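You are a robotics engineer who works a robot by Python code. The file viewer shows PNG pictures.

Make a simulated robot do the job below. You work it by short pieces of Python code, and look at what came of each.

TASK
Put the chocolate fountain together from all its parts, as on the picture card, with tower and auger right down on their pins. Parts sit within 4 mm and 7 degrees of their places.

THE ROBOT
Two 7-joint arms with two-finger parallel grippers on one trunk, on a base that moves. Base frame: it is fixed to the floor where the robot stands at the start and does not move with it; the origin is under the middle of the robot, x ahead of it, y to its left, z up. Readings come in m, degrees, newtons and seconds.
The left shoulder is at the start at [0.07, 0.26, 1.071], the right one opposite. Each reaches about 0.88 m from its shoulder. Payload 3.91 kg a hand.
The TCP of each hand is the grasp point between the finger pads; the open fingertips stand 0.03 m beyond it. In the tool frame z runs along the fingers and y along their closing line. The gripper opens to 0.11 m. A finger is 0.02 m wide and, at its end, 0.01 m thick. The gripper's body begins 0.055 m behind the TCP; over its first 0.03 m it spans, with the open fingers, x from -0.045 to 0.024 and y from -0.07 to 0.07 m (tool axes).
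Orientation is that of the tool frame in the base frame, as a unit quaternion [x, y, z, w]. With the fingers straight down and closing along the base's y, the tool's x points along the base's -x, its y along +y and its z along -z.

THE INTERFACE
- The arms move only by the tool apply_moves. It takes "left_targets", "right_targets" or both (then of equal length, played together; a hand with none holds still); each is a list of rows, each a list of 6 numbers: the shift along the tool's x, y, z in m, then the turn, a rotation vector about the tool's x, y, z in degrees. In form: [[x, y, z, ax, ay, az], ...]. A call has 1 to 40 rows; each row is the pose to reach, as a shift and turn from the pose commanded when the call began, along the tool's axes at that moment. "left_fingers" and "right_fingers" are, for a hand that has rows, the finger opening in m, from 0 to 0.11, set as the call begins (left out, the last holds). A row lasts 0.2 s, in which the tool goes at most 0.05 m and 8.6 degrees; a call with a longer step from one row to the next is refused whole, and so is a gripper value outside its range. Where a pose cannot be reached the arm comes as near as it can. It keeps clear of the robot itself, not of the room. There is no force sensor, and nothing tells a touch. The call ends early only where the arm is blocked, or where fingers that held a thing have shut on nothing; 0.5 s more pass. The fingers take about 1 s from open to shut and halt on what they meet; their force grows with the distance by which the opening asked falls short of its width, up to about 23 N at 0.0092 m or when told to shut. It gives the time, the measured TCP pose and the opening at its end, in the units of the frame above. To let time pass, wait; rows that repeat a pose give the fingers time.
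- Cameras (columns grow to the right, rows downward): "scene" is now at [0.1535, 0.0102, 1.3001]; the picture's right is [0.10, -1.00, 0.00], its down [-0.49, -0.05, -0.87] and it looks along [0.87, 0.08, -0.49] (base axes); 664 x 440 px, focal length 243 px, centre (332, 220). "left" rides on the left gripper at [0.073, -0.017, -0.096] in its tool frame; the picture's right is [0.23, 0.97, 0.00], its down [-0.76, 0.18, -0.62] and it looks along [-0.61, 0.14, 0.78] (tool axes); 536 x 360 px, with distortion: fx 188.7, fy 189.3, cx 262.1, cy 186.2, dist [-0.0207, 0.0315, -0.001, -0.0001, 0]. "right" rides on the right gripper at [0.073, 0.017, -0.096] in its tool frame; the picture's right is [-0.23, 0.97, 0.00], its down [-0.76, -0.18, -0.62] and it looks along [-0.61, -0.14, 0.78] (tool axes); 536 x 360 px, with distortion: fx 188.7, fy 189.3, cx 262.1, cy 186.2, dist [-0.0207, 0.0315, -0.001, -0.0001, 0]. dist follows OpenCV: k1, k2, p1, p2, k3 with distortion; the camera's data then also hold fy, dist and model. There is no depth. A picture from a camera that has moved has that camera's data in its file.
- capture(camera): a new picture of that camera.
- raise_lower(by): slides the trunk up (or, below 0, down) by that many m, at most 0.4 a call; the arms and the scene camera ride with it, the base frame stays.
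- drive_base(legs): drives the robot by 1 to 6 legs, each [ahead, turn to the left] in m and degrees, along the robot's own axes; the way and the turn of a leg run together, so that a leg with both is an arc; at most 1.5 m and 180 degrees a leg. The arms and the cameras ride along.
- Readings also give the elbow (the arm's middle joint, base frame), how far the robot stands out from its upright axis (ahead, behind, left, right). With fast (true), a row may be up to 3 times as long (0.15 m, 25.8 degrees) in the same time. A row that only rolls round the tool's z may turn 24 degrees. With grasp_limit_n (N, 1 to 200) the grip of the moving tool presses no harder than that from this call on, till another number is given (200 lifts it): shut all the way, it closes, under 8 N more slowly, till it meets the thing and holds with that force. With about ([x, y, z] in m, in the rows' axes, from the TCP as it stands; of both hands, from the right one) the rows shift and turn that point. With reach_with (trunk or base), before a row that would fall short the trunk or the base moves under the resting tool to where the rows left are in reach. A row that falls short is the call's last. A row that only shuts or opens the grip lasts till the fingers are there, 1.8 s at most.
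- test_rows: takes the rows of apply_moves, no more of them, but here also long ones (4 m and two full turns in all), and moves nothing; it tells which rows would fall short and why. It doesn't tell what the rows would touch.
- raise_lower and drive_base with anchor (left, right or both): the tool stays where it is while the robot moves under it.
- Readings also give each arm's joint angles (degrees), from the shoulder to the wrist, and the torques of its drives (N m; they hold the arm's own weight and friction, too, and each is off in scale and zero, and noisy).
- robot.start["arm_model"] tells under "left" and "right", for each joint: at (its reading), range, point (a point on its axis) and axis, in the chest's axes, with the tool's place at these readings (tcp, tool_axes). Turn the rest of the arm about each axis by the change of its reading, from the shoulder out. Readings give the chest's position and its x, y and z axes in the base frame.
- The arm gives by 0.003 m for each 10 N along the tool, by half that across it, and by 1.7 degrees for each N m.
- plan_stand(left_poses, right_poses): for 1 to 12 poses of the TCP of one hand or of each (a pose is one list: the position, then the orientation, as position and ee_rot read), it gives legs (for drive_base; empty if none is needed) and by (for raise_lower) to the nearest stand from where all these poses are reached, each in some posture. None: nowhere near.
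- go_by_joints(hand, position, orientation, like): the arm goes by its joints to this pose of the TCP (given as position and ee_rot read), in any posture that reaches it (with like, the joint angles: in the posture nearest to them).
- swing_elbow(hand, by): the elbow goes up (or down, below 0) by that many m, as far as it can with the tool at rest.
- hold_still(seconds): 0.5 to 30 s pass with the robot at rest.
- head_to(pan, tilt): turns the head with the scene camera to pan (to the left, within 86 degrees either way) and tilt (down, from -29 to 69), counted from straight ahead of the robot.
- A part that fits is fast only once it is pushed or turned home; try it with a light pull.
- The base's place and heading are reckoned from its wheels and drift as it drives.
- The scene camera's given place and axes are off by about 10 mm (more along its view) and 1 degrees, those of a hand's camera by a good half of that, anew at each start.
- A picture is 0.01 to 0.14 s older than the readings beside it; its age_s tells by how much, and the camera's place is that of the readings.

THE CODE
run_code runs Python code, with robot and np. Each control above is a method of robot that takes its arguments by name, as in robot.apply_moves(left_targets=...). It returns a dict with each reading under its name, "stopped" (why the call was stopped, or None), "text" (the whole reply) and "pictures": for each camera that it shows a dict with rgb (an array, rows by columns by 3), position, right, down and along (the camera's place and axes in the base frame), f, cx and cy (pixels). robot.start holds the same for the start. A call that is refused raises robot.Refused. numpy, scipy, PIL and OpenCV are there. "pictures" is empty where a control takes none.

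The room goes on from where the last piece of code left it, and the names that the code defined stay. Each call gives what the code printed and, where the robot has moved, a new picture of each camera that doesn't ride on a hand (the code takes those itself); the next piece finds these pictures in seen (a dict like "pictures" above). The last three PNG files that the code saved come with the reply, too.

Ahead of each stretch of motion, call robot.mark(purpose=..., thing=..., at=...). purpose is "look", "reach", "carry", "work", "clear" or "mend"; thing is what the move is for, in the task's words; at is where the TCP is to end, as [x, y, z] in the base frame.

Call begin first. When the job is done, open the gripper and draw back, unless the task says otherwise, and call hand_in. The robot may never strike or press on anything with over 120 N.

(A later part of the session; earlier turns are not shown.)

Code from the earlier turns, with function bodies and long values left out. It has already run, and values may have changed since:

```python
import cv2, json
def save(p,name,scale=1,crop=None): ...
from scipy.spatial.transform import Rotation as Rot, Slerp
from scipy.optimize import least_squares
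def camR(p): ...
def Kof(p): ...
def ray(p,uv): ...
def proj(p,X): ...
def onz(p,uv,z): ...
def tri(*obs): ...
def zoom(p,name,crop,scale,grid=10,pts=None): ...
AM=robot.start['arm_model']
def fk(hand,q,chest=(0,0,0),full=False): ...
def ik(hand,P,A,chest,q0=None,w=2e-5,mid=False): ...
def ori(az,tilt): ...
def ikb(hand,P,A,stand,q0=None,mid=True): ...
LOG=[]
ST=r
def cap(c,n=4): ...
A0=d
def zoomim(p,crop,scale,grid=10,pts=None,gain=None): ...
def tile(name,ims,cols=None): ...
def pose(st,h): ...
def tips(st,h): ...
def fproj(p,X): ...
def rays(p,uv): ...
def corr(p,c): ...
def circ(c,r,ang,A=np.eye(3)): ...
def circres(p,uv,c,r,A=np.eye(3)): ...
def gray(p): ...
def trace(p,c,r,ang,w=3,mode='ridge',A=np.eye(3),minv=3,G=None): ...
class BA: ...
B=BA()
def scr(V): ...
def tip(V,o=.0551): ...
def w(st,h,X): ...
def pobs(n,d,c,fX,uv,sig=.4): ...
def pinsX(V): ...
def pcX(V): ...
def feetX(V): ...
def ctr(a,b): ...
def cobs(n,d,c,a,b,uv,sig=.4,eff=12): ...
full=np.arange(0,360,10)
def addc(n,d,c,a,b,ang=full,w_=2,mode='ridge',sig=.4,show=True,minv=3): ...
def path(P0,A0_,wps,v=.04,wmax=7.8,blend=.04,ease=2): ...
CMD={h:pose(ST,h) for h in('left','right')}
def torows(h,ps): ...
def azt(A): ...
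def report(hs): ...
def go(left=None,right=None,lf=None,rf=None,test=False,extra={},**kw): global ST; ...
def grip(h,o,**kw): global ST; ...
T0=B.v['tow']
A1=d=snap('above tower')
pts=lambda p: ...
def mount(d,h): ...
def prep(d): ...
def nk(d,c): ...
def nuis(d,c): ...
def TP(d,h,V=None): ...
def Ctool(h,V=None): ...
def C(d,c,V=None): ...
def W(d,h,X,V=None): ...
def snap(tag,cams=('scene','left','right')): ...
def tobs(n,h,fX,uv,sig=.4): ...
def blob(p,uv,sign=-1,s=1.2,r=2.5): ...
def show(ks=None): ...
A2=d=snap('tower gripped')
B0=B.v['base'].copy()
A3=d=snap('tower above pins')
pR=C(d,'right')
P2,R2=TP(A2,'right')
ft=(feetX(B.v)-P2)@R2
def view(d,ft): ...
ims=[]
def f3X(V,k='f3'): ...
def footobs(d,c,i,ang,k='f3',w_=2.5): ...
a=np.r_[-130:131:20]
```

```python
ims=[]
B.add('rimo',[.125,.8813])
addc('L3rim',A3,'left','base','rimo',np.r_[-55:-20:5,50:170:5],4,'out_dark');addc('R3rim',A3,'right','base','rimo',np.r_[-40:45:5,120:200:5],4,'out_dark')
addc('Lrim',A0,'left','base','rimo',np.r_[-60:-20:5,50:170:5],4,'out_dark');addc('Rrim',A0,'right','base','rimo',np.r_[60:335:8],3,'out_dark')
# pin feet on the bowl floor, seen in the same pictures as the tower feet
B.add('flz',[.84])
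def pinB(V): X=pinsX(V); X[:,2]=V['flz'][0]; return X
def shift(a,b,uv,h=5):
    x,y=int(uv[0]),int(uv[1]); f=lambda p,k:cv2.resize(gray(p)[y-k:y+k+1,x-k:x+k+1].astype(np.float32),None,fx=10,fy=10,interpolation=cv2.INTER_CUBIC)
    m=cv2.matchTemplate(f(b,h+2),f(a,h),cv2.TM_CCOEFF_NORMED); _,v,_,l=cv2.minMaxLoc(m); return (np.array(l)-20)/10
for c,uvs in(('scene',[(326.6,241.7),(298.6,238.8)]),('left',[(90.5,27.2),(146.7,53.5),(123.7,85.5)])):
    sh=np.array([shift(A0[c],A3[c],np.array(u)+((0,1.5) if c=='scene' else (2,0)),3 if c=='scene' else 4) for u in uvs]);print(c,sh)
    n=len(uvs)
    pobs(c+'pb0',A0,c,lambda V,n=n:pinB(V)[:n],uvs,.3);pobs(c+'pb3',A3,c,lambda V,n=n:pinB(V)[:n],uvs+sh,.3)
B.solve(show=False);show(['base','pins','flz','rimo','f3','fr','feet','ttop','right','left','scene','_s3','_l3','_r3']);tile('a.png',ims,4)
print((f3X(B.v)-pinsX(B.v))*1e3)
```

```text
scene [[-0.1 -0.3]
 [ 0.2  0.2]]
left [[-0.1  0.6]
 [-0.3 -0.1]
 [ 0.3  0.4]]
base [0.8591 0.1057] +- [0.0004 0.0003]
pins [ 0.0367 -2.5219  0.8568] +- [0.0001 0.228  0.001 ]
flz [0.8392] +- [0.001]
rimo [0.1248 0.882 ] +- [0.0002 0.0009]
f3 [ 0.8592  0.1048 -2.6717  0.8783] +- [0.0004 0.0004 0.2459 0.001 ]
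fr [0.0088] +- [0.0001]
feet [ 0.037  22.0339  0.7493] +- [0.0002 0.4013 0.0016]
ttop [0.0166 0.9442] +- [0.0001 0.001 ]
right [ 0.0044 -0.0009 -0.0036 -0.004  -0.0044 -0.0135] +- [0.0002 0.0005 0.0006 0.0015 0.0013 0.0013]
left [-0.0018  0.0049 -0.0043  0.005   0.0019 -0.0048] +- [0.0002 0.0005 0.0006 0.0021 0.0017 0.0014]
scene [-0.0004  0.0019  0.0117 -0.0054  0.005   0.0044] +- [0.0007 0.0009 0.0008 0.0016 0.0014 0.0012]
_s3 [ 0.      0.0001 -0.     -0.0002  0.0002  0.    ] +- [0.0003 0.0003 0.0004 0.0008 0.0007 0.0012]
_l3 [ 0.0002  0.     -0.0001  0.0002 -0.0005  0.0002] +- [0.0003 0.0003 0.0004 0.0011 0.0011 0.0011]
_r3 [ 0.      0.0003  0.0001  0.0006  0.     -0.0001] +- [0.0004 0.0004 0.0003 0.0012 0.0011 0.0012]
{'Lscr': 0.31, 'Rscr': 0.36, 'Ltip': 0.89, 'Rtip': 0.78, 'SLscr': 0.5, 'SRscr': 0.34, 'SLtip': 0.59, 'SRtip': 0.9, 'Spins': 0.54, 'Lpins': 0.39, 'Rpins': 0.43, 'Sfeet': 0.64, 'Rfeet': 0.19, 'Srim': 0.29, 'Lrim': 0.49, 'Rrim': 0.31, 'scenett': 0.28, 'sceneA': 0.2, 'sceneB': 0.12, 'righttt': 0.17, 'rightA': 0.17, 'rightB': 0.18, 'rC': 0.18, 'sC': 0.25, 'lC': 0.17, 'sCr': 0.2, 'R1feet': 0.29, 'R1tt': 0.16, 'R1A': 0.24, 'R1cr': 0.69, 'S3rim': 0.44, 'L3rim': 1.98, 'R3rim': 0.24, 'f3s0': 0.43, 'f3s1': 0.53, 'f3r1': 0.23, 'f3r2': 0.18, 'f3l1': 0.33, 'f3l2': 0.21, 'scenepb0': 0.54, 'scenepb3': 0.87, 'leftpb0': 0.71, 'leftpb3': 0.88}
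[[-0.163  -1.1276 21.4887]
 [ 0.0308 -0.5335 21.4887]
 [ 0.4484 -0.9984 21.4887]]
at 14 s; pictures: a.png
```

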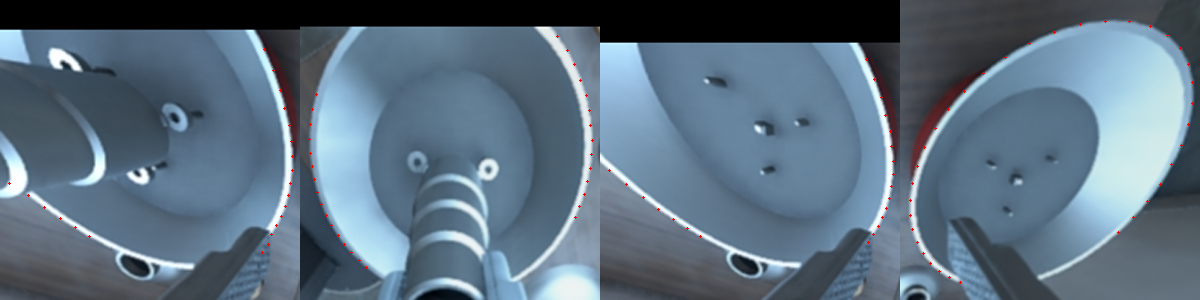

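```python
addc('L3rim',A3,'left','base','rimo',np.r_[-55:-20:5,85:170:5],4,'out_dark')
P,A=CMD['right']
go(right=[(P+[-.0001,.0009,-.006],A),(P+[-.0001,.0009,-.020],A)],v=.007,blend=.002)
A4=d=snap('tower on pin tips');print(TP(d,'right')[0]-TP(A3,'right')[0])
P3,R3=TP(A3,'right'); ft=(f3X(B.v)-P3)@R3
view(d,ft)
print([shift(A3['right'],d['right'],u,8) for u in((240,86),(285,91),(240,168),(275,198))])
```

```text
5 rows
right pos [0.8575 0.104  1.051 ] err mm [-1.7 -3.3  3. ] rot err [-0.18 -0.14  0.07] az,tilt 75.37 0.23 open 0.0368 
  q [135.8, -10.9, -118.3, 75.2, -65.3, 52.5, -73.4] tq [19.84, 7.82, 4.26, -5.27, -0.06, 0.53, -0.04] elbow [0.7066, -0.11, 1.3218]
t 15.4 stopped None chest [0.3568, 0.0182, 1.0705]
[-0.0003 -0.0006 -0.0207]
[array([-0.1, -0.3]), array([-0.2, -0.3]), array([0. , 0.1]), array([0., 0.])]
at 15 s; pictures: scene, a.png
```

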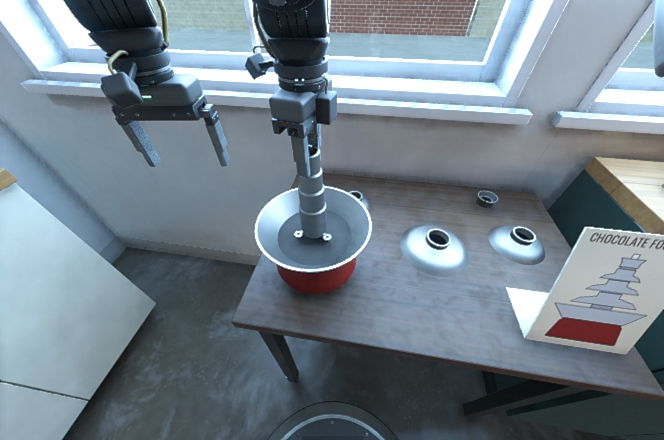

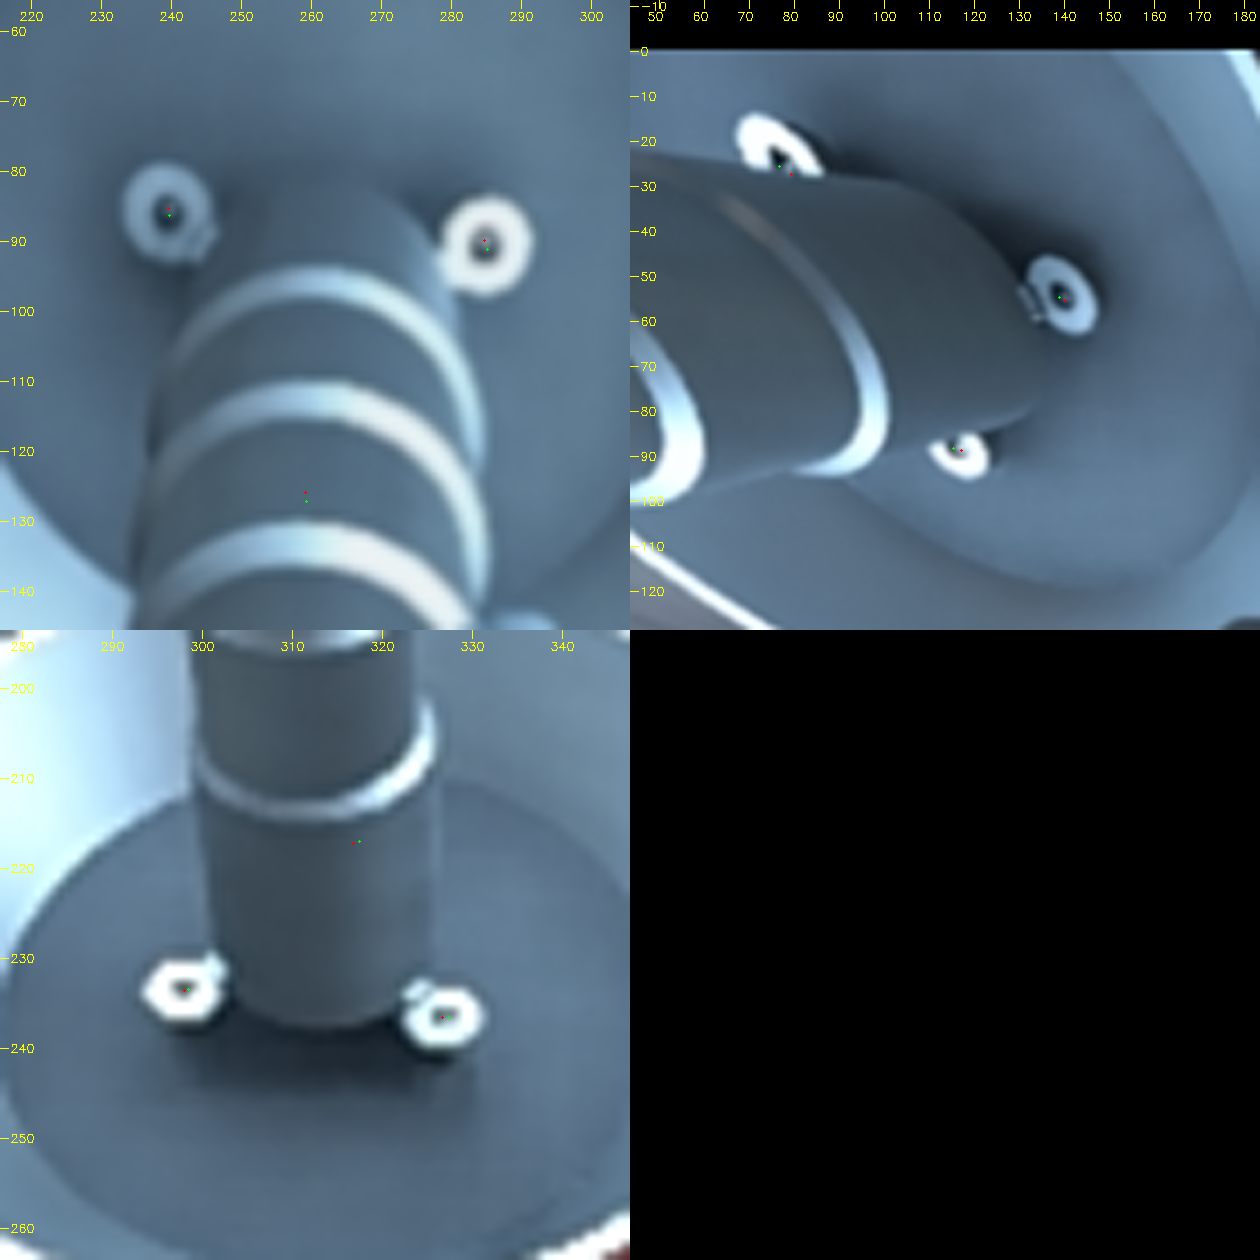

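```python
robot.mark(purpose='work',thing='tower',at=[0.859,0.106,1.041])
P,A=CMD['right']
go(right=[(P+[0,.0005,-.0125],A)],v=.006)
A5=d=snap('tower down');print(TP(d,'right')[0],TP(d,'right')[0]-TP(A3,'right')[0])
view(d,ft)
print([shift(A3['right'],d['right'],u,8) for u in((240,86),(285,91),(240,168),(275,198))])
```

```text
4 rows
right pos [0.8565 0.1047 1.0418] err mm [-2.7 -3.1  6.3] rot err [-0.27 -0.21 -0.16] az,tilt 75.14 0.34 open 0.0366 
  q [134.9, -10.8, -117.8, 76.1, -65.0, 50.9, -72.4] tq [15.59, 5.53, 3.51, -3.12, 0.11, 0.82, -0.05] elbow [0.7093, -0.1112, 1.3211]
t 16.3 stopped None chest [0.3561, 0.0179, 1.0707]
[0.8568 0.1051 1.0419] [-0.0017 -0.0003 -0.0295]
[array([-0.1, -0.2]), array([-0.2, -0.3]), array([-0.1,  0.1]), array([0., 0.])]
at 16 s; pictures: scene, a.png
```

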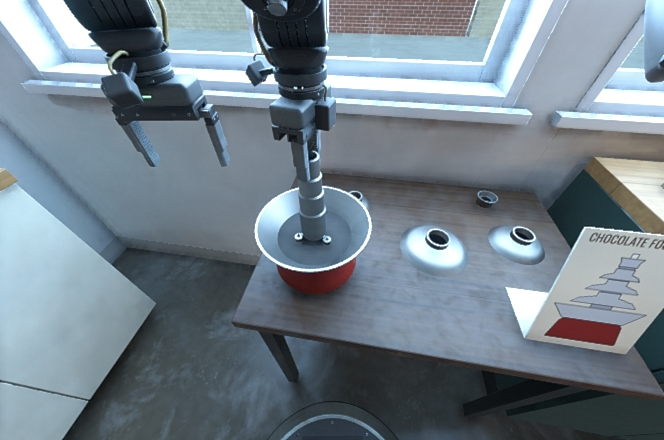

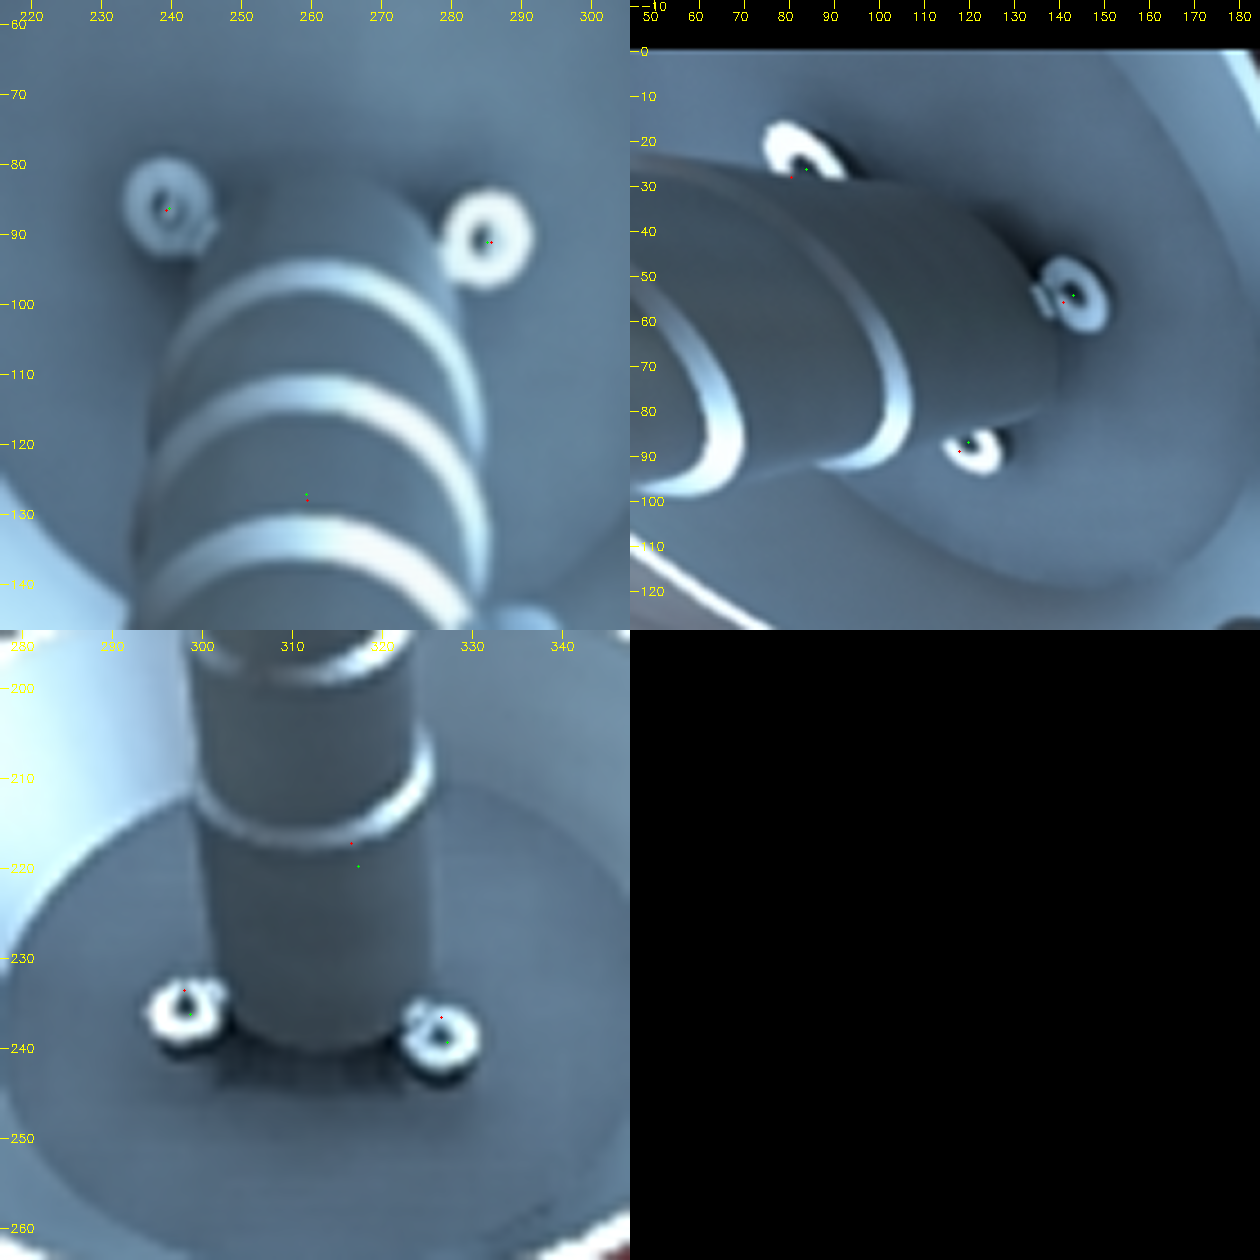

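```python
def chest(st=None):
    st=st or ST; return np.array(st['chest position']),np.array(st['chest axes']).T
def fkw(h,q,ch=None):
    c,R=ch or chest(); P,A,pts=fk(h,q,np.zeros(3),True); return R@P+c,R@A,np.array(pts)@R.T+c
def jac(h,q,ch):
    P,A,_=fkw(h,q,ch); J=np.zeros((6,7))
    for i in range(7):
        q2=q.copy();q2[i]+=.01;P2,A2,_=fkw(h,q2,ch); J[:,i]=np.r_[P2-P,Rot.from_matrix(A2@A.T).as_rotvec()]/.01
    return P,A,J
def sim(h,q,ps,ch=None,wt=np.ones(7)):
    ch=ch or chest(); q=np.array(q,float); rg=np.array(AM[h]['range']); out=[]
    for Pt,At in ps:
        for _ in range(4):
            P,A,J=jac(h,q,ch); e=np.r_[Pt-P,Rot.from_matrix(At@A.T).as_rotvec()]; w_=wt.copy()
            for _ in range(3):
                dq=w_*(J.T@np.linalg.solve((J*w_)@J.T+1e-9*np.eye(6),e)); bad=((q+dq>rg[:,1])|(q+dq<rg[:,0]))&(w_>1e-3)
                if not bad.any(): break
                w_[bad]=1e-4
            q=np.clip(q+dq,rg[:,0],rg[:,1])
        out.append(q.copy())
    return np.array(out)
def Q(d,h='right'): return np.array(d['st'][h+'_joint angles'],float)
print(sim('right',Q(A0),path(*TP(A0,'right'),[([*T0,1.03],None),([*T0,.985],ori(100,0))]))[-1].round(1),Q(A1))
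print(sim('right',Q(A1),path(*TP(A1,'right'),[TP(A2,'right')]))[-1].round(1),Q(A2))
print(sim('right',Q(A2),path(*TP(A2,'right'),[([.7546,-.1296,1.115],None),([*B0,1.115],ori(75.3,0)),TP(A3,'right')]))[-1].round(1),Q(A3))
print(sim('right',Q(A3),path(*TP(A3,'right'),[TP(A4,'right')]))[-1].round(1),Q(A4))
for d_ in LOG: print((fkw('right',Q(d_))[0]-TP(d_,'right')[0])*1e3)
def swivel(h,q,n=14,step=6,ch=None):
    ch=ch or chest(); P,A,_=fkw(h,q,ch); rg=np.array(AM[h]['range']); out=[q]
    for sg in(1,-1):
        x=q.copy(); last=sg*np.linalg.svd(jac(h,x,ch)[2])[2][-1]
        for _ in range(n):
            v=np.linalg.svd(jac(h,x,ch)[2])[2][-1]; v*=np.sign(v@last); last=v; x=x+step*v
            if (x>rg[:,1]).any() or (x<rg[:,0]).any(): break
            x=sim(h,x,[(P,A)],ch)[-1]; out=out+[x] if sg>0 else [x]+out
    return out
g=np.linspace(0,1,12)
c0,c1,ct=np.array([.705,-.338,.74]),np.array([.691,-.521,.74]),np.array([.80,-.346,.975])
CARD=np.array([c0+a*(c1-c0)+b*(ct-c0) for a in g for b in g]+[np.array([.82,-.345,.74])+a*(c1-c0)+b*(ct-[.82,-.345,.74]) for a in g for b in g])
def segd(a,b,X):
    t=np.clip((X-a)@(b-a)/((b-a)@(b-a)),0,1); return np.linalg.norm(X-a-t[:,None]*(b-a),axis=1).min()
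def armd(h,q,X,ch=None):
    P,A,p=fkw(h,q,ch); return np.array([segd(p[2],p[3],X),segd(p[3],p[4],X),segd(p[4],p[5],X),segd(p[5],P-.06*A[:,2],X)])
for az,tl in((0,45),(-15,45),(15,45)):
    A=ori(az,tl);P=np.array([.924,-.202,.783])-.019*A[:,2]
    q=sim('right',Q(A5),path(*CMD['right'],[([*B0,1.1],ori(75,0)),(P+[0,0,.12],A),(P,A)]))[-1]
    print(az,tl,'pinv',q.round(0),armd('right',q,CARD).round(3))
    for x in swivel('right',q,step=14,n=7): print('   ',x.round(0),fkw('right',x)[2][3].round(2),armd('right',x,CARD).round(3))
```

```text
[ 155.2   15.1 -142.8  132.9  -30.9   30.8  -80.6] [ 142.6   26.2 -119.9  133.4  -55.4   31.3  -79.9]
[ 136.7   24.9 -121.9  135.6  -54.2   23.   -78.5] [ 136.3   25.3 -121.1  135.7  -54.9   23.   -78.4]
[ 138.9  -12.5 -121.9   73.   -62.7   57.7  -74.2] [ 138.1  -12.1 -120.    72.4  -65.9   56.4  -76. ]
[ 135.7  -11.2 -118.6   74.8  -65.3   52.8  -73.8] [ 135.8  -10.9 -118.3   75.2  -65.3   52.5  -73.4]
[-1.8606 -2.3314  0.5832]
[-1.0265 -1.6286  0.4603]
[-0.442  -0.342   0.3699]
[-0.214  -1.0012  0.966 ]
[-0.494  -0.7907  1.1212]
[0.493  0.419  1.0607]
0 45 pinv [ 103.   34. -128.  129.  -64.  -54.    7.] [0.153 0.106 0.143 0.143]
    [  92.   39. -108.  129.  -80.  -55.    5.] [ 0.78 -0.42  1.07] [0.095 0.072 0.143 0.143]
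    [  98.   37. -118.  129.  -72.  -54.    6.] [ 0.79 -0.41  1.1 ] [0.124 0.09  0.143 0.143]
    [ 103.   34. -128.  129.  -64.  -54.    7.] [ 0.79 -0.39  1.13] [0.153 0.106 0.143 0.143]
    [ 109.   30. -137.  129.  -56.  -54.    7.] [ 0.79 -0.37  1.16] [0.179 0.122 0.143 0.143]
    [ 113.   25. -146.  129.  -48.  -53.    8.] [ 0.8  -0.35  1.18] [0.202 0.137 0.143 0.143]
-15 45 pinv [ 106.   18. -134.  126.  -79.  -45.   44.] [0.179 0.165 0.181 0.168]
    [ 106.   18. -134.  126.  -79.  -45.   44.] [ 0.82 -0.3   1.15] [0.179 0.165 0.181 0.168]
    [ 110.   13. -143.  126.  -70.  -45.   44.] [ 0.81 -0.27  1.18] [0.209 0.187 0.181 0.168]
15 45 pinv [  97.   51. -119.  128.  -40.  -49.  -41.] [0.126 0.054 0.072 0.104]
    [ 49.  48. -47. 128. -83. -52. -45.] [ 0.69 -0.48  0.91] [0.066 0.035 0.067 0.104]
    [ 55.  51. -57. 128. -76. -51. -45.] [ 0.7  -0.49  0.94] [0.07  0.037 0.068 0.104]
    [ 62.  53. -67. 128. -70. -51. -44.] [ 0.7  -0.5   0.96] [0.075 0.037 0.069 0.104]
    [ 69.  54. -78. 128. -64. -50. -43.] [ 0.71 -0.5   0.99] [0.08  0.039 0.069 0.104]
    [ 76.  55. -88. 128. -58. -50. -43.] [ 0.71 -0.5   1.01] [0.084 0.042 0.07  0.104]
    [ 83.  55. -99. 128. -52. -50. -42.] [ 0.72 -0.5   1.04] [0.093 0.045 0.071 0.104]
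    [  90.   53. -109.  128.  -46.  -50.  -42.] [ 0.73 -0.5   1.06] [0.108 0.049 0.072 0.104]
    [  97.   51. -119.  128.  -40.  -49.  -41.] [ 0.73 -0.49  1.09] [0.126 0.054 0.072 0.104]
    [ 104.   49. -130.  129.  -34.  -49.  -40.] [ 0.74 -0.48  1.11] [0.148 0.059 0.073 0.104]
    [ 109.   45. -139.  129.  -26.  -49.  -39.] [ 0.75 -0.46  1.14] [0.171 0.064 0.074 0.104]
at 16 s; pictures: none, as the robot has not moved
```

```python
ims=[]
B.add('tAs',[.088,.741]);B.add('tBs',[.069,.741]);B.add('tCs',[.051,.741])
def gline(p,c,prof,ang=np.r_[0:360:6]): return tuple(fproj(p,circ([*c,z],r_,ang)) for r_,z in prof)
prof=[(.029,.785),(.029,.767),(.086,.741)]
pR=C(A1,'right');pS=C(A5,'scene')
tile('a.png',[zoomim(pR,(300,70,410,180),6,10,gline(pR,B.v['tA'],prof)),zoomim(pS,(395,215,475,285),8,10,gline(pS,B.v['tA'],prof))])
def gp(G,A,off=.019): return np.array(G,float)-off*A[:,2]
AA=ori(-8,45);GA=np.array([*B.v['tA'],.7845]);PA=gp(GA,AA)
P,A=CMD['right']
wA=[([P[0],P[1],1.085],A),([P[0]+.005,P[1]-.02,1.115],None),([.885,-.13,1.06],None),(PA+[-.015,.002,.045],AA)]
ps=go(right=wA+[(PA,AA)],test=True,blend=[.015,.03,.08,.02])
TOW=np.array([[.859,.106,z] for z in np.arange(.84,1.045,.01)]);RIM=circ([.859,.106,.882],.125,np.r_[0:360:5])
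for (p,a),q in list(zip(ps['right'],sim('right',Q(A5),ps['right'])))[::2]: print(p.round(3),q.round(0),armd('right',q,CARD).min().round(3),armd('right',q,TOW).min().round(3),armd('right',q,RIM).min().round(3))
```

```text
17 rows: every row is in reach
[0.859 0.108 1.051] [ 136.  -12. -119.   74.  -65.   53.  -74.] 0.354 0.071 0.26
[0.864 0.085 1.109] [ 141.   -9. -119.   73.  -68.   56.  -73.] 0.362 0.131 0.305
[0.871 0.016 1.097] [ 139.    7. -110.   92.  -70.   38.  -56.] 0.341 0.15 0.276
[ 0.878 -0.057  1.078] [ 138.   20. -109.  107.  -70.   25.  -41.] 0.325 0.194 0.257
[ 0.884 -0.117  1.045] [ 137.   29. -110.  120.  -70.   11.  -27.] 0.262 0.236 0.241
[ 0.888 -0.153  0.987] [ 132.   32. -115.  130.  -70.   -6.   -9.] 0.208 0.262 0.207
[ 0.892 -0.176  0.914] [ 123.   30. -122.  135.  -72.  -27.   12.] 0.175 0.281 0.175
[ 0.897 -0.197  0.841] [ 112.   23. -131.  134.  -78.  -45.   37.] 0.16 0.269 0.171
[ 0.91  -0.2    0.798] [ 106.   24. -132.  128.  -74.  -50.   30.] 0.142 0.269 0.171
at 16 s; pictures: scene, a.png
```

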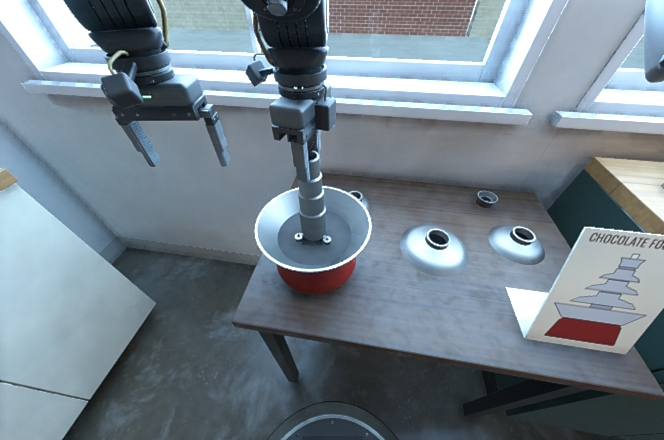

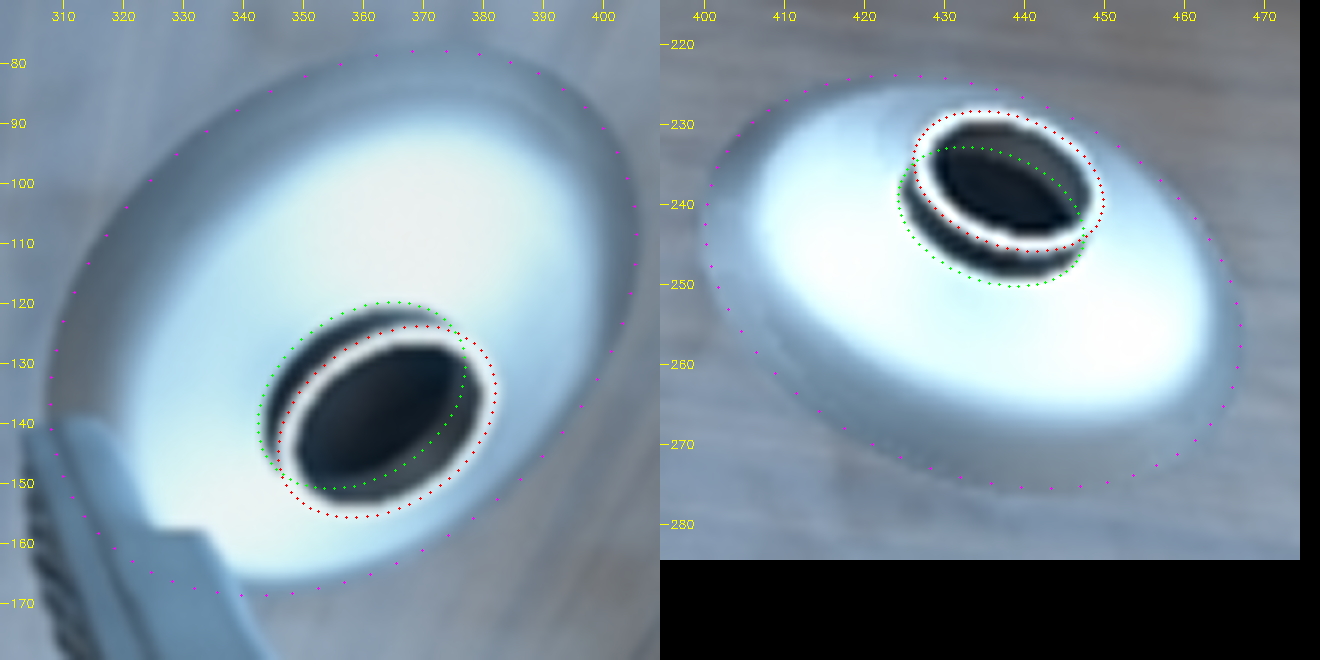

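```python
for k in('tAs','tBs','tCs'): B.v.pop(k)
robot.mark(purpose='clear',thing='tower',at=[0.859,0.106,1.09])
grip('right',.085)
robot.mark(purpose='reach',thing='large tier',at=[float(x) for x in PA])
go(right=wA,blend=[.015,.03,.08])
A6=d=snap('above tier A');print(TP(d,'right')[0])
pR=C(d,'right')
tile('a.png',[zoomim(pR,(0,0,536,280),2.6,20,gline(pR,B.v['tA'],prof)+(np.r_[gline(pR,B.v['tB'],[B.v['tBc']])[0],gline(pR,B.v['cr'],[B.v['crc']])[0],gline(pR,B.v['tC'],[B.v['tCc']])[0]],))])
```

```text
right pos [0.8561 0.1062 1.0386] err mm [-3.1 -1.6  3.1] rot err [-0.21  0.27 -0.16] az,tilt 75.14 0.34 open 0.0855 
  q [134.3, -10.6, -117.7, 76.3, -64.8, 50.7, -72.2] tq [19.85, 8.27, 3.88, -5.02, 0.07, 0.01, 0.0] elbow [0.7149, -0.112, 1.3154]
t 17.3 stopped None chest [0.3564, 0.0182, 1.0705]
16 rows
right pos [ 0.8933 -0.2016  0.8451] err mm [-1.7 -3.9  2.2] rot err [-0.18  0.    0.35] az,tilt -7.65 45.02 open 0.0855 
  q [113.6, 22.6, -132.9, 135.5, -77.2, -45.1, 37.7] tq [19.36, -1.65, 4.8, -0.09, -0.79, -0.4, -0.03] elbow [0.7979, -0.3241, 1.1948]
t 21.2 stopped None chest [0.3565, 0.0183, 1.0707]
[ 0.8933 -0.2012  0.8445]
at 21 s; pictures: scene, a.png
```

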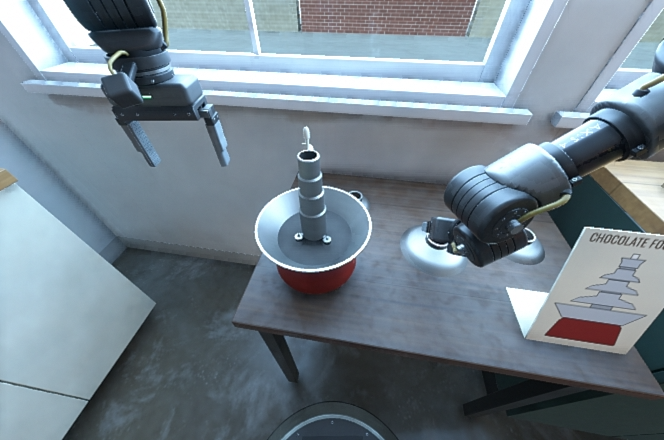

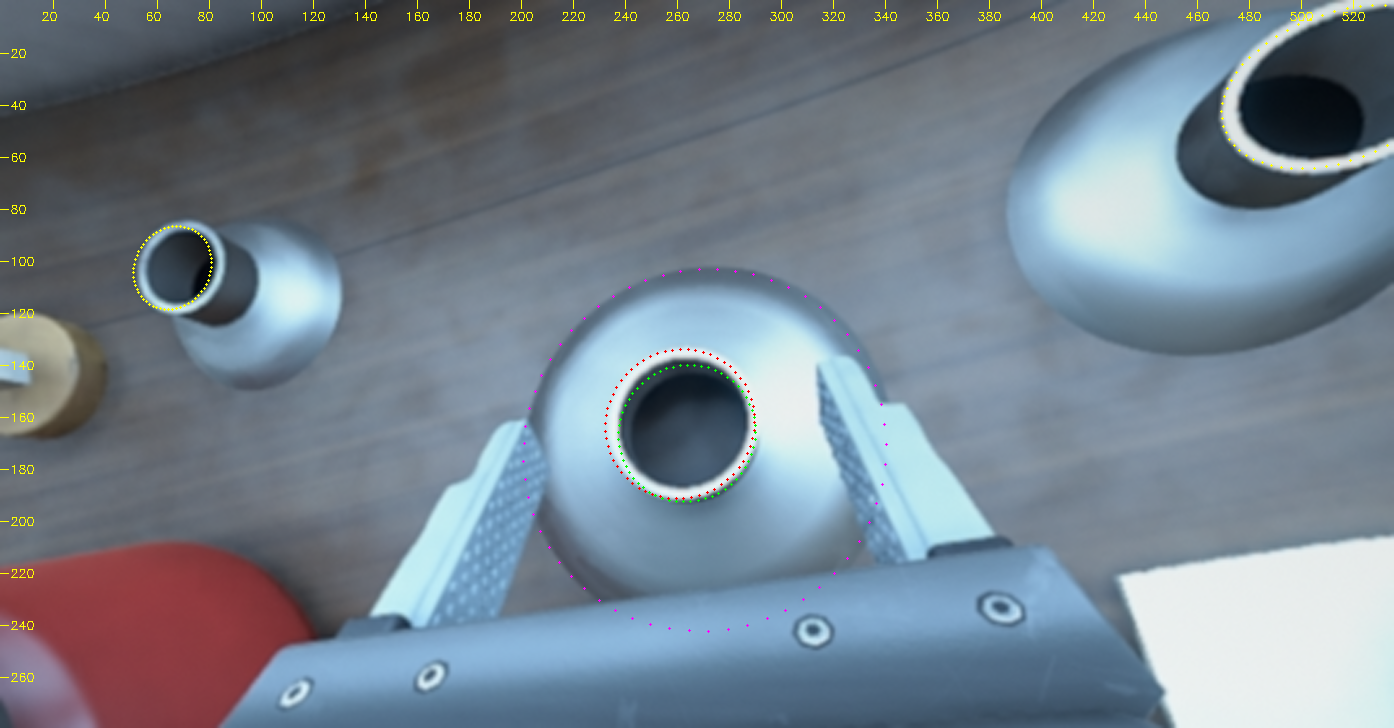

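```python
nuis(A6,'right');ims=[]
def adde(n,d,c,fc,ang=full,w_=2,mode='ridge',sig=.4,minv=3,eff=12):
    """fc(V)->(centre,radius)"""
    p=C(d,c); ce,r_=fc(B.v); uv=trace(p,ce,r_,ang,w_,mode,minv=minv); k=sig*max(1,np.sqrt(len(uv)/eff))
    if len(uv)==0: print('none',n); return
    B.obs[n]=lambda V:circres(C(d,c,V),uv,*fc(V))/k
    lo,hi=uv.min(0),uv.max(0); m=(lo+hi)/2; h=int((hi-lo).max()/2+6)
    ims.append(zoomim(p,(int(m[0])-h,int(m[1])-h,int(m[0])+h,int(m[1])+h),300/(2*h),0,uv))
B.add('wall',[.002,.002]);B.add('colh',[.016])
inner=lambda t:(lambda V:([*V[t],V[t+'c'][1]],V[t+'c'][0]-V['wall'][0]))
outer=lambda t:(lambda V:([*V[t],V[t+'c'][1]],V[t+'c'][0]+V['wall'][1]))
cbase=lambda t:(lambda V:([*V[t],V[t+'c'][1]-V['colh'][0]],V[t+'c'][0]+V['wall'][1]))
adde('R6Ai',A6,'right',inner('tA'),full,3,'out_bright');adde('R6Ci',A6,'right',inner('tC'),full,3,'out_bright');adde('R6Co',A6,'right',outer('tC'),np.r_[0:360:10],3,'out_dark')
adde('R6Bi',A6,'right',inner('tB'),full,3,'out_bright',.6);adde('R6Bo',A6,'right',outer('tB'),full,3,'out_dark',.6)
adde('R6Bb',A6,'right',cbase('tB'),np.r_[50:170:10],5,'out_bright',.6);adde('R6Cb',A6,'right',cbase('tC'),np.r_[170:300:10],4,'out_bright')
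B.solve(show=False);show(['base','tA','tAc','tB','tBc','tC','tCc','cr','crc','wall','colh','right','_r6']);tile('a.png',ims,4);print(TP(A6,'right'))
```

```text
base [0.8593 0.1054] +- [0.0003 0.0003]
tA [ 0.9231 -0.2025] +- [0.0005 0.0004]
tAc [0.027  0.7853] +- [0.0001 0.001 ]
tB [ 0.959  -0.4302] +- [0.0009 0.0014]
tBc [0.0241 0.78  ] +- [0.0002 0.0015]
tC [1.0782 0.014 ] +- [0.0007 0.0004]
tCc [0.0209 0.7755] +- [0.0002 0.0009]
cr [ 1.1227 -0.4005] +- [0.0049 0.0041]
crc [0.0272 0.7658] +- [0.0004 0.0042]
wall [0.0019 0.0024] +- [0.0001 0.0002]
colh [0.0154] +- [0.0002]
right [ 0.0045 -0.0009 -0.0036 -0.0044 -0.0061 -0.0127] +- [0.0002 0.0004 0.0005 0.0012 0.001  0.0012]
_r6 [ 0.0001  0.0004 -0.      0.0005  0.      0.0005] +- [0.0004 0.0004 0.0004 0.0011 0.0012 0.0011]
{'Lscr': 0.33, 'Rscr': 0.34, 'Ltip': 0.89, 'Rtip': 0.76, 'SLscr': 0.45, 'SRscr': 0.41, 'SLtip': 0.6, 'SRtip': 1.02, 'Spins': 0.55, 'Lpins': 0.38, 'Rpins': 0.41, 'Sfeet': 0.68, 'Rfeet': 0.28, 'Srim': 0.3, 'Lrim': 0.48, 'Rrim': 0.32, 'scenett': 0.29, 'sceneA': 0.2, 'sceneB': 0.12, 'righttt': 0.18, 'rightA': 0.17, 'rightB': 0.19, 'rC': 0.13, 'sC': 0.27, 'lC': 0.2, 'sCr': 0.2, 'R1feet': 0.3, 'R1tt': 0.16, 'R1A': 0.25, 'R1cr': 0.69, 'S3rim': 0.45, 'L3rim': 0.66, 'R3rim': 0.23, 'f3s0': 0.42, 'f3s1': 0.52, 'f3r1': 0.23, 'f3r2': 0.2, 'f3l1': 0.33, 'f3l2': 0.19, 'scenepb0': 0.57, 'scenepb3': 0.85, 'leftpb0': 0.72, 'leftpb3': 0.82, 'R6Ai': 0.13, 'R6Ci': 0.22, 'R6Co': 0.22, 'R6Bi': 0.2, 'R6Bo': 0.16, 'R6Bb': 0.27, 'R6Cb': 0.36}
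(array([ 0.8934, -0.2008,  0.8445]), array([[ 0.7011, -0.1327,  0.7006],
       [-0.0923, -0.9911, -0.0955],
       [ 0.707 ,  0.0023, -0.7072]]))
at 21 s; pictures: a.png
```

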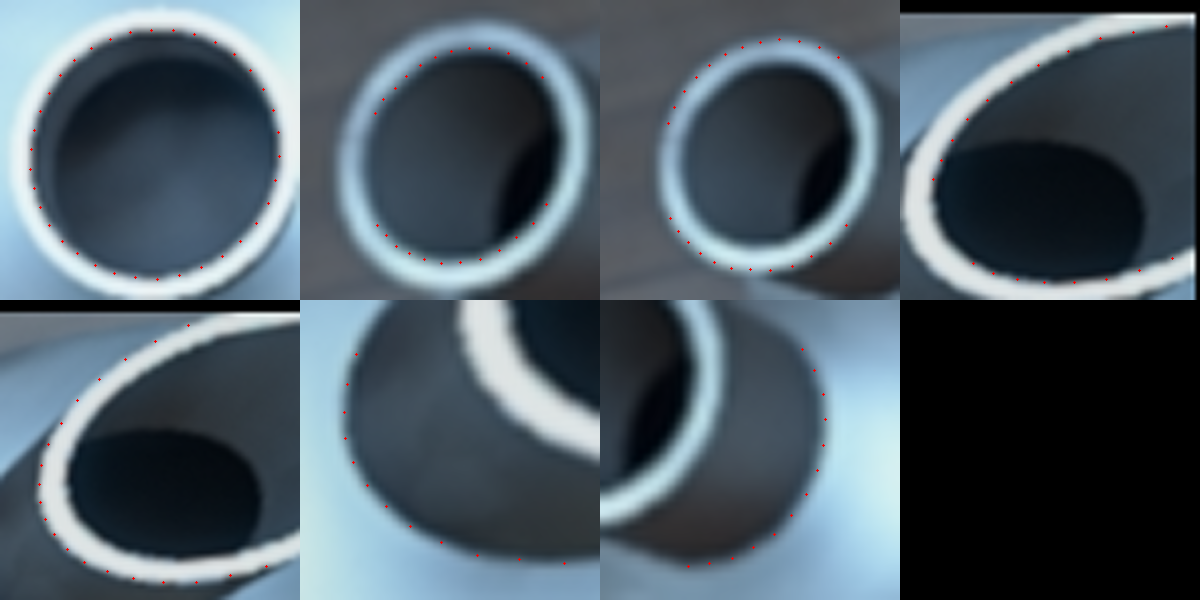

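```python
CMD['right']=TP(A6,'right')
GA=np.array([*B.v['tA'],.787]);PA=gp(GA,AA)
go(right=[(PA,AA)],v=.025)
grip('right',0.0)
A7=d=snap('tier A gripped');print(TP(d,'right')[0])
pR=C(d,'right')
def fitring(p,c0,r0,A0_=np.eye(3),ang=np.r_[0:360:6],mode='out_bright',w_=4,free='xyz',minv=3):
    x=np.r_[c0,0,0,r0]; idx=['xyzabr'.index(k) for k in free]
    def un(y):
        z=x.copy(); z[idx]=y; return z[:3],z[5],Rot.from_rotvec([z[3],z[4],0]).as_matrix()@A0_
    y=x[idx]
    for ww in(w_,1.5):
        c,r_,A=un(y); uv=trace(p,c,r_,ang,ww,mode,A,minv=minv); s=least_squares(lambda y:circres(p,uv,*un(y)),y,loss='soft_l1',f_scale=.3,x_scale='jac'); y=s.x
    return (*un(y),uv,np.sqrt(np.mean(s.fun**2)))
c,r_,A_,uv,e=fitring(pR,[*B.v['tA'],.7853],.0251);print(c,e)
tile('a.png',[zoomim(pR,(150,60,380,260),4,20,(uv,))])
```

```text
4 rows
right pos [ 0.9095 -0.2008  0.7991] err mm [-0.3 -0.1 -1.3] rot err [-0.06  0.1  -0.22] az,tilt -8.22 44.91 open 0.0855 
  q [107.1, 23.2, -134.0, 128.5, -73.0, -49.8, 31.4] tq [20.33, -0.27, 5.02, 0.28, -0.53, -0.6, -0.03] elbow [0.8074, -0.329, 1.154]
t 22.3 stopped None chest [0.3566, 0.018, 1.07]
right pos [ 0.9097 -0.2002  0.8003] err mm [-0.1  0.5 -0.1] rot err [ 0.23 -0.07 -0.35] az,tilt -8.35 45.04 open 0.0581 
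  q [107.1, 23.6, -133.7, 128.6, -72.7, -49.8, 31.0] tq [20.14, -1.75, 4.89, -0.01, -0.7, -0.47, 0.06] elbow [0.807, -0.3309, 1.1561]
t 23.7 stopped None chest [0.3564, 0.0181, 1.07]
[ 0.909  -0.2004  0.7998]
[ 0.9225 -0.2023  0.7851] 0.1067646870017338
at 24 s; pictures: scene, a.png
```

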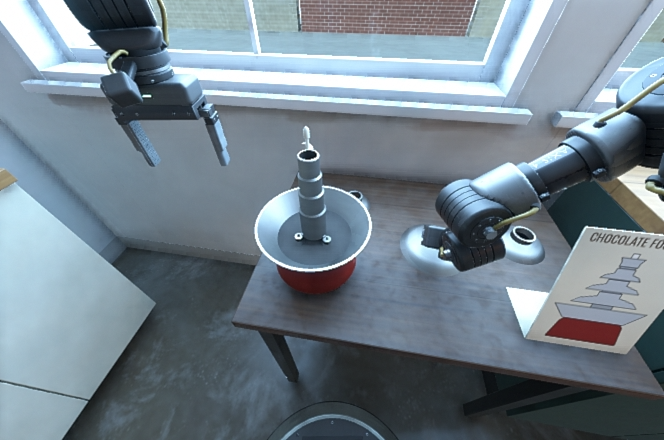

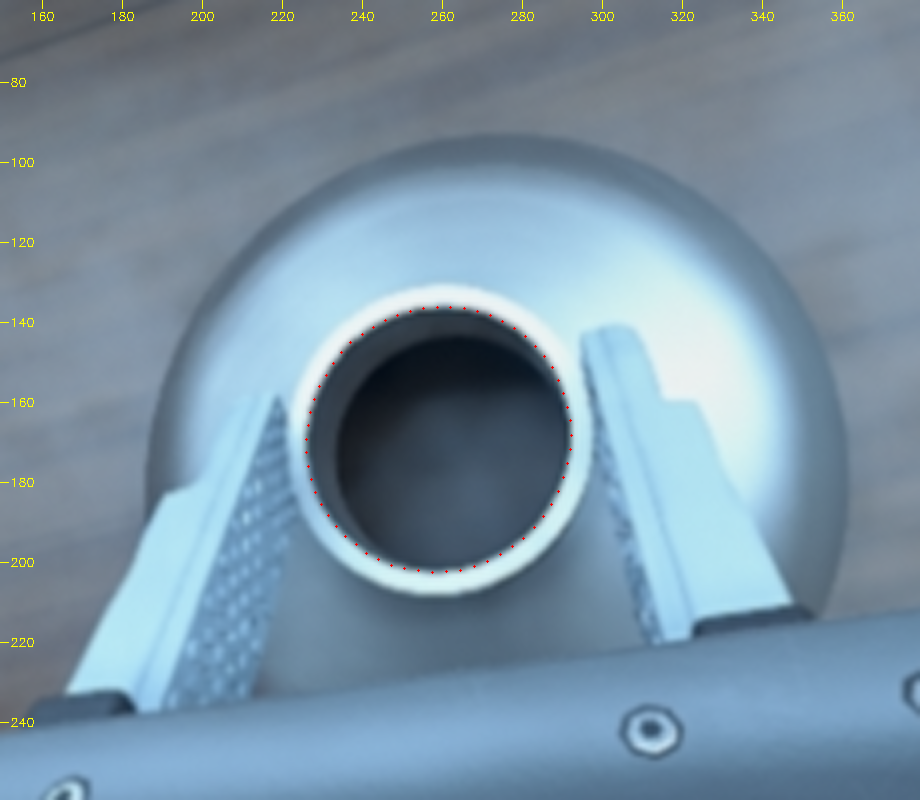

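```python
P7,R7=TP(A7,'right'); hA=R7.T@(c-P7); upA=R7.T@np.array([0,0,1.]); print(hA,upA)
B0=B.v['base'].copy()
Rz=lambda a:Rot.from_euler('z',a,degrees=True).as_matrix()
def held(hh,wp): return [(np.array(x,float)-A@hh,A) for x,A in wp]
CMD['right']=(P7,R7)
AF=Rz(58)@R7
wA2=held(hA,[([c[0],c[1],.83],R7),([.915,-.165,.98],Rz(15)@R7),([.89,-.04,1.118],Rz(38)@R7),([*B0,1.118],AF),([*B0,1.075],AF)])
ps=go(right=wA2+held(hA,[([*B0,.94],AF)]),test=True,blend=[.02,.08,.05,.025,.01])
def chk(ps,h='right'):
    for (p,a),q in list(zip(ps[h],sim(h,ST[h+'_joint angles'],ps[h])))[::-2][::-1]: print(p.round(3),q.round(0),'card',armd(h,q,CARD).round(3),'tow',armd(h,q,TOW).min().round(3),'rim',armd(h,q,RIM).min().round(3))
chk(ps)
```

```text
[-0.0007 -0.0001  0.0201] [ 0.7071 -0.0045 -0.7071]
20 rows: every row is in reach
[ 0.909 -0.199  0.846] [ 114.   24. -132.  132.  -74.  -44.   32.] card [0.211 0.18  0.167 0.16 ] tow 0.272 rim 0.174
[ 0.905 -0.183  0.921] [ 124.   30. -125.  136.  -71.  -34.   19.] card [0.258 0.227 0.185 0.167] tow 0.289 rim 0.183
[ 0.9   -0.158  0.991] [ 133.   33. -118.  136.  -69.  -22.    8.] card [0.293 0.279 0.231 0.2  ] tow 0.269 rim 0.209
[ 0.892 -0.116  1.053] [ 138.   33. -112.  132.  -65.  -12.   -2.] card [0.313 0.324 0.288 0.254] tow 0.241 rim 0.24
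[ 0.882 -0.066  1.109] [ 141.   31. -106.  125.  -62.   -2.  -11.] card [0.326 0.363 0.349 0.318] tow 0.221 rim 0.277
[ 0.869 -0.001  1.133] [ 141.   25. -102.  119.  -57.    2.  -18.] card [0.328 0.378 0.396 0.378] tow 0.191 rim 0.293
[0.855 0.074 1.133] [ 138.   18. -100.  114.  -52.    4.  -24.] card [0.326 0.377 0.436 0.432] tow 0.153 rim 0.298
[0.85  0.095 1.077] [ 132.   15. -102.  117.  -49.   -4.  -24.] card [0.31  0.352 0.414 0.414] tow 0.098 rim 0.248
[0.85  0.095 1.001] [ 124.   14. -106.  121.  -47.  -16.  -24.] card [0.283 0.311 0.376 0.376] tow 0.056 rim 0.175
[0.85  0.095 0.955] [ 119.   13. -109.  122.  -46.  -23.  -26.] card [0.262 0.283 0.357 0.359] tow 0.056 rim 0.134
at 24 s; pictures: scene
```

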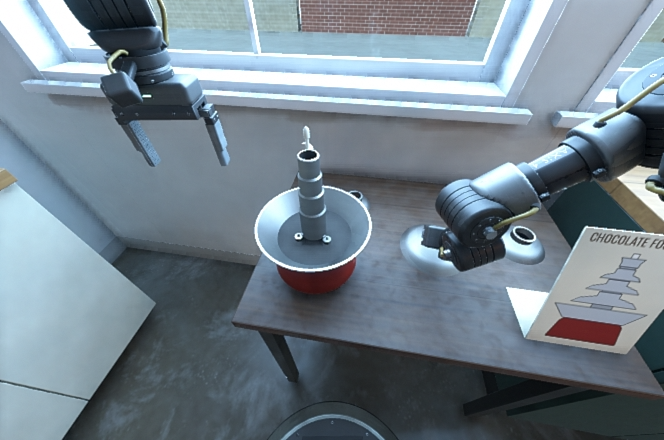

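```python
robot.mark(purpose='carry',thing='large tier',at=[0.85,0.095,0.955])
go(right=wA2,blend=[.02,.08,.05,.025],v=.038)
A8=d=snap('tier A over tower');print(TP(d,'right')[0])
pR=C(d,'right');P8,R8=TP(d,'right')
c,r_,A_,uv,e=fitring(pR,P8+R8@hA,.0251);print('collar',c,e,R8.T@(c-P8))
c2,r2,A2_,uv2,e=fitring(pR,[*B0,1.044],.0166,mode='ridge',w_=5,minv=.3);print('tower',c2,e,c2-c)
p5=C(A5,'scene');u=fproj(p5,C(A5,'right')['position'])
tile('a.png',[zoomim(pR,(200,110,320,230),6,20,(uv,uv2),gain=.6),zoomim(p5,(230,40,350,160),5,20,u,gain=.6)])
```

```text
17 rows
right pos [0.8513 0.0972 1.0893] err mm [ 0.8  2.3 -0.4] rot err [-0.43  0.31 -0.15] az,tilt 49.51 44.47 open 0.058 
  q [132.9, 15.2, -100.8, 115.2, -50.0, -1.9, -24.7] tq [18.24, 3.09, 6.78, -4.87, 0.79, -0.64, -0.02] elbow [0.7299, -0.2763, 1.3184]
t 28.1 stopped None chest [0.3566, 0.0182, 1.0703]
[0.8511 0.097  1.0895]
collar [0.8597 0.1074 1.0748] 0.2172543902148143 [-0.0007 -0.0001  0.02  ]
tower [0.8585 0.106  1.0436] 0.0700758771817477 [-0.0012 -0.0014 -0.0312]
at 28 s; pictures: scene, a.png
```

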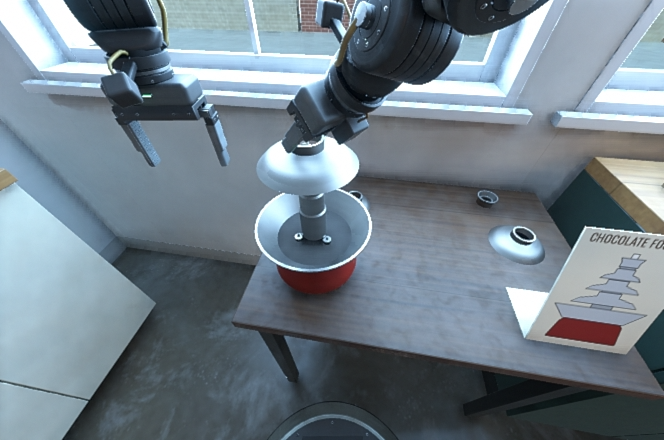

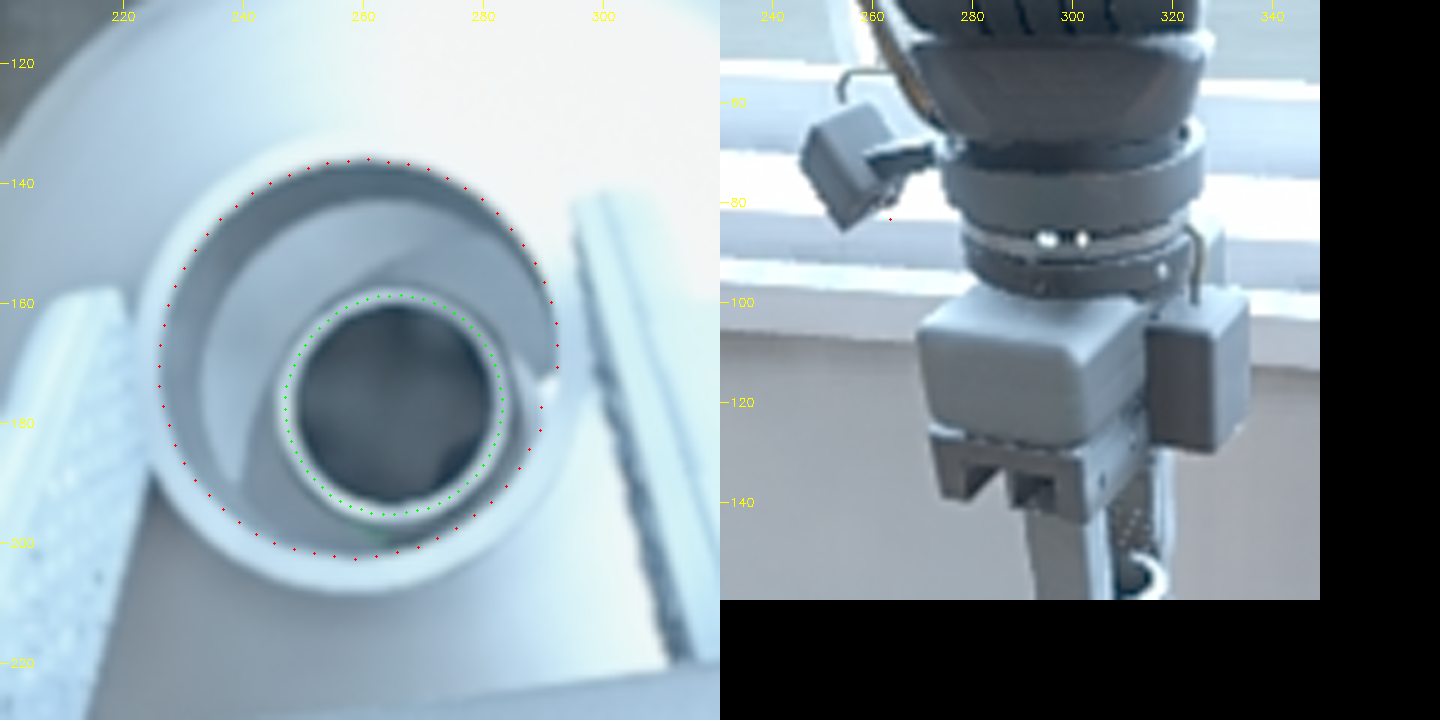

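```python
CMD['right']=(P8,R8); TX=c2[:2].copy()
go(right=held(hA,[([*TX,1.055],AF),([*TX,.99],AF)]),v=.025,blend=.005)
A9=d=snap('tier A half down');print(TP(d,'right')[0])
def inspect(d,hh,rin,ang=np.r_[0:360:6]):
    pR=C(d,'right');P,R=TP(d,'right'); c=P+R@hh
    c2,r2,A2_,uv2,e=fitring(pR,[*B0,1.044],.0148,mode='out_bright',w_=6,minv=1,free='xyr');print('collar',c,'tower',c2,r2,e,'tower-collar mm',((c2-c)*1e3).round(1))
    o=[zoomim(pR,(170,80,330,240),4,20,(fproj(pR,circ(c,rin,ang)),uv2))]
    for cam,h in(('scene',40),('left',80)):
        p=C(d,cam);m=fproj(p,c)[0].astype(int)
        if -100<m[0]<700 and -100<m[1]<400: o.append(zoomim(p,(m[0]-h,m[1]-h,m[0]+h,m[1]+h),320/h,20,(fproj(p,circ(c,rin,full)),)))
    tile('a.png',o,2); return c,c2
c,c2=inspect(d,hA,.0251)
```

```text
5 rows
right pos [0.8509 0.0949 1.0031] err mm [ 1.2 -0.6 -1.6] rot err [ 0.27 -0.1  -0.05] az,tilt 49.61 45.27 open 0.058 
  q [124.6, 13.9, -105.7, 121.3, -47.2, -16.1, -24.4] tq [20.15, 2.61, 7.55, -3.87, 0.72, -0.65, 0.03] elbow [0.7695, -0.2673, 1.2754]
t 29.7 stopped None chest [0.3566, 0.0182, 1.07]
[0.8506 0.0945 1.0026]
collar [0.8594 0.105  0.988 ] tower [0.8582 0.1047 1.044 ] 0.015569100348931449 0.08875309558348987 tower-collar mm [-1.2 -0.4 56. ]
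at 30 s; pictures: scene, a.png
```

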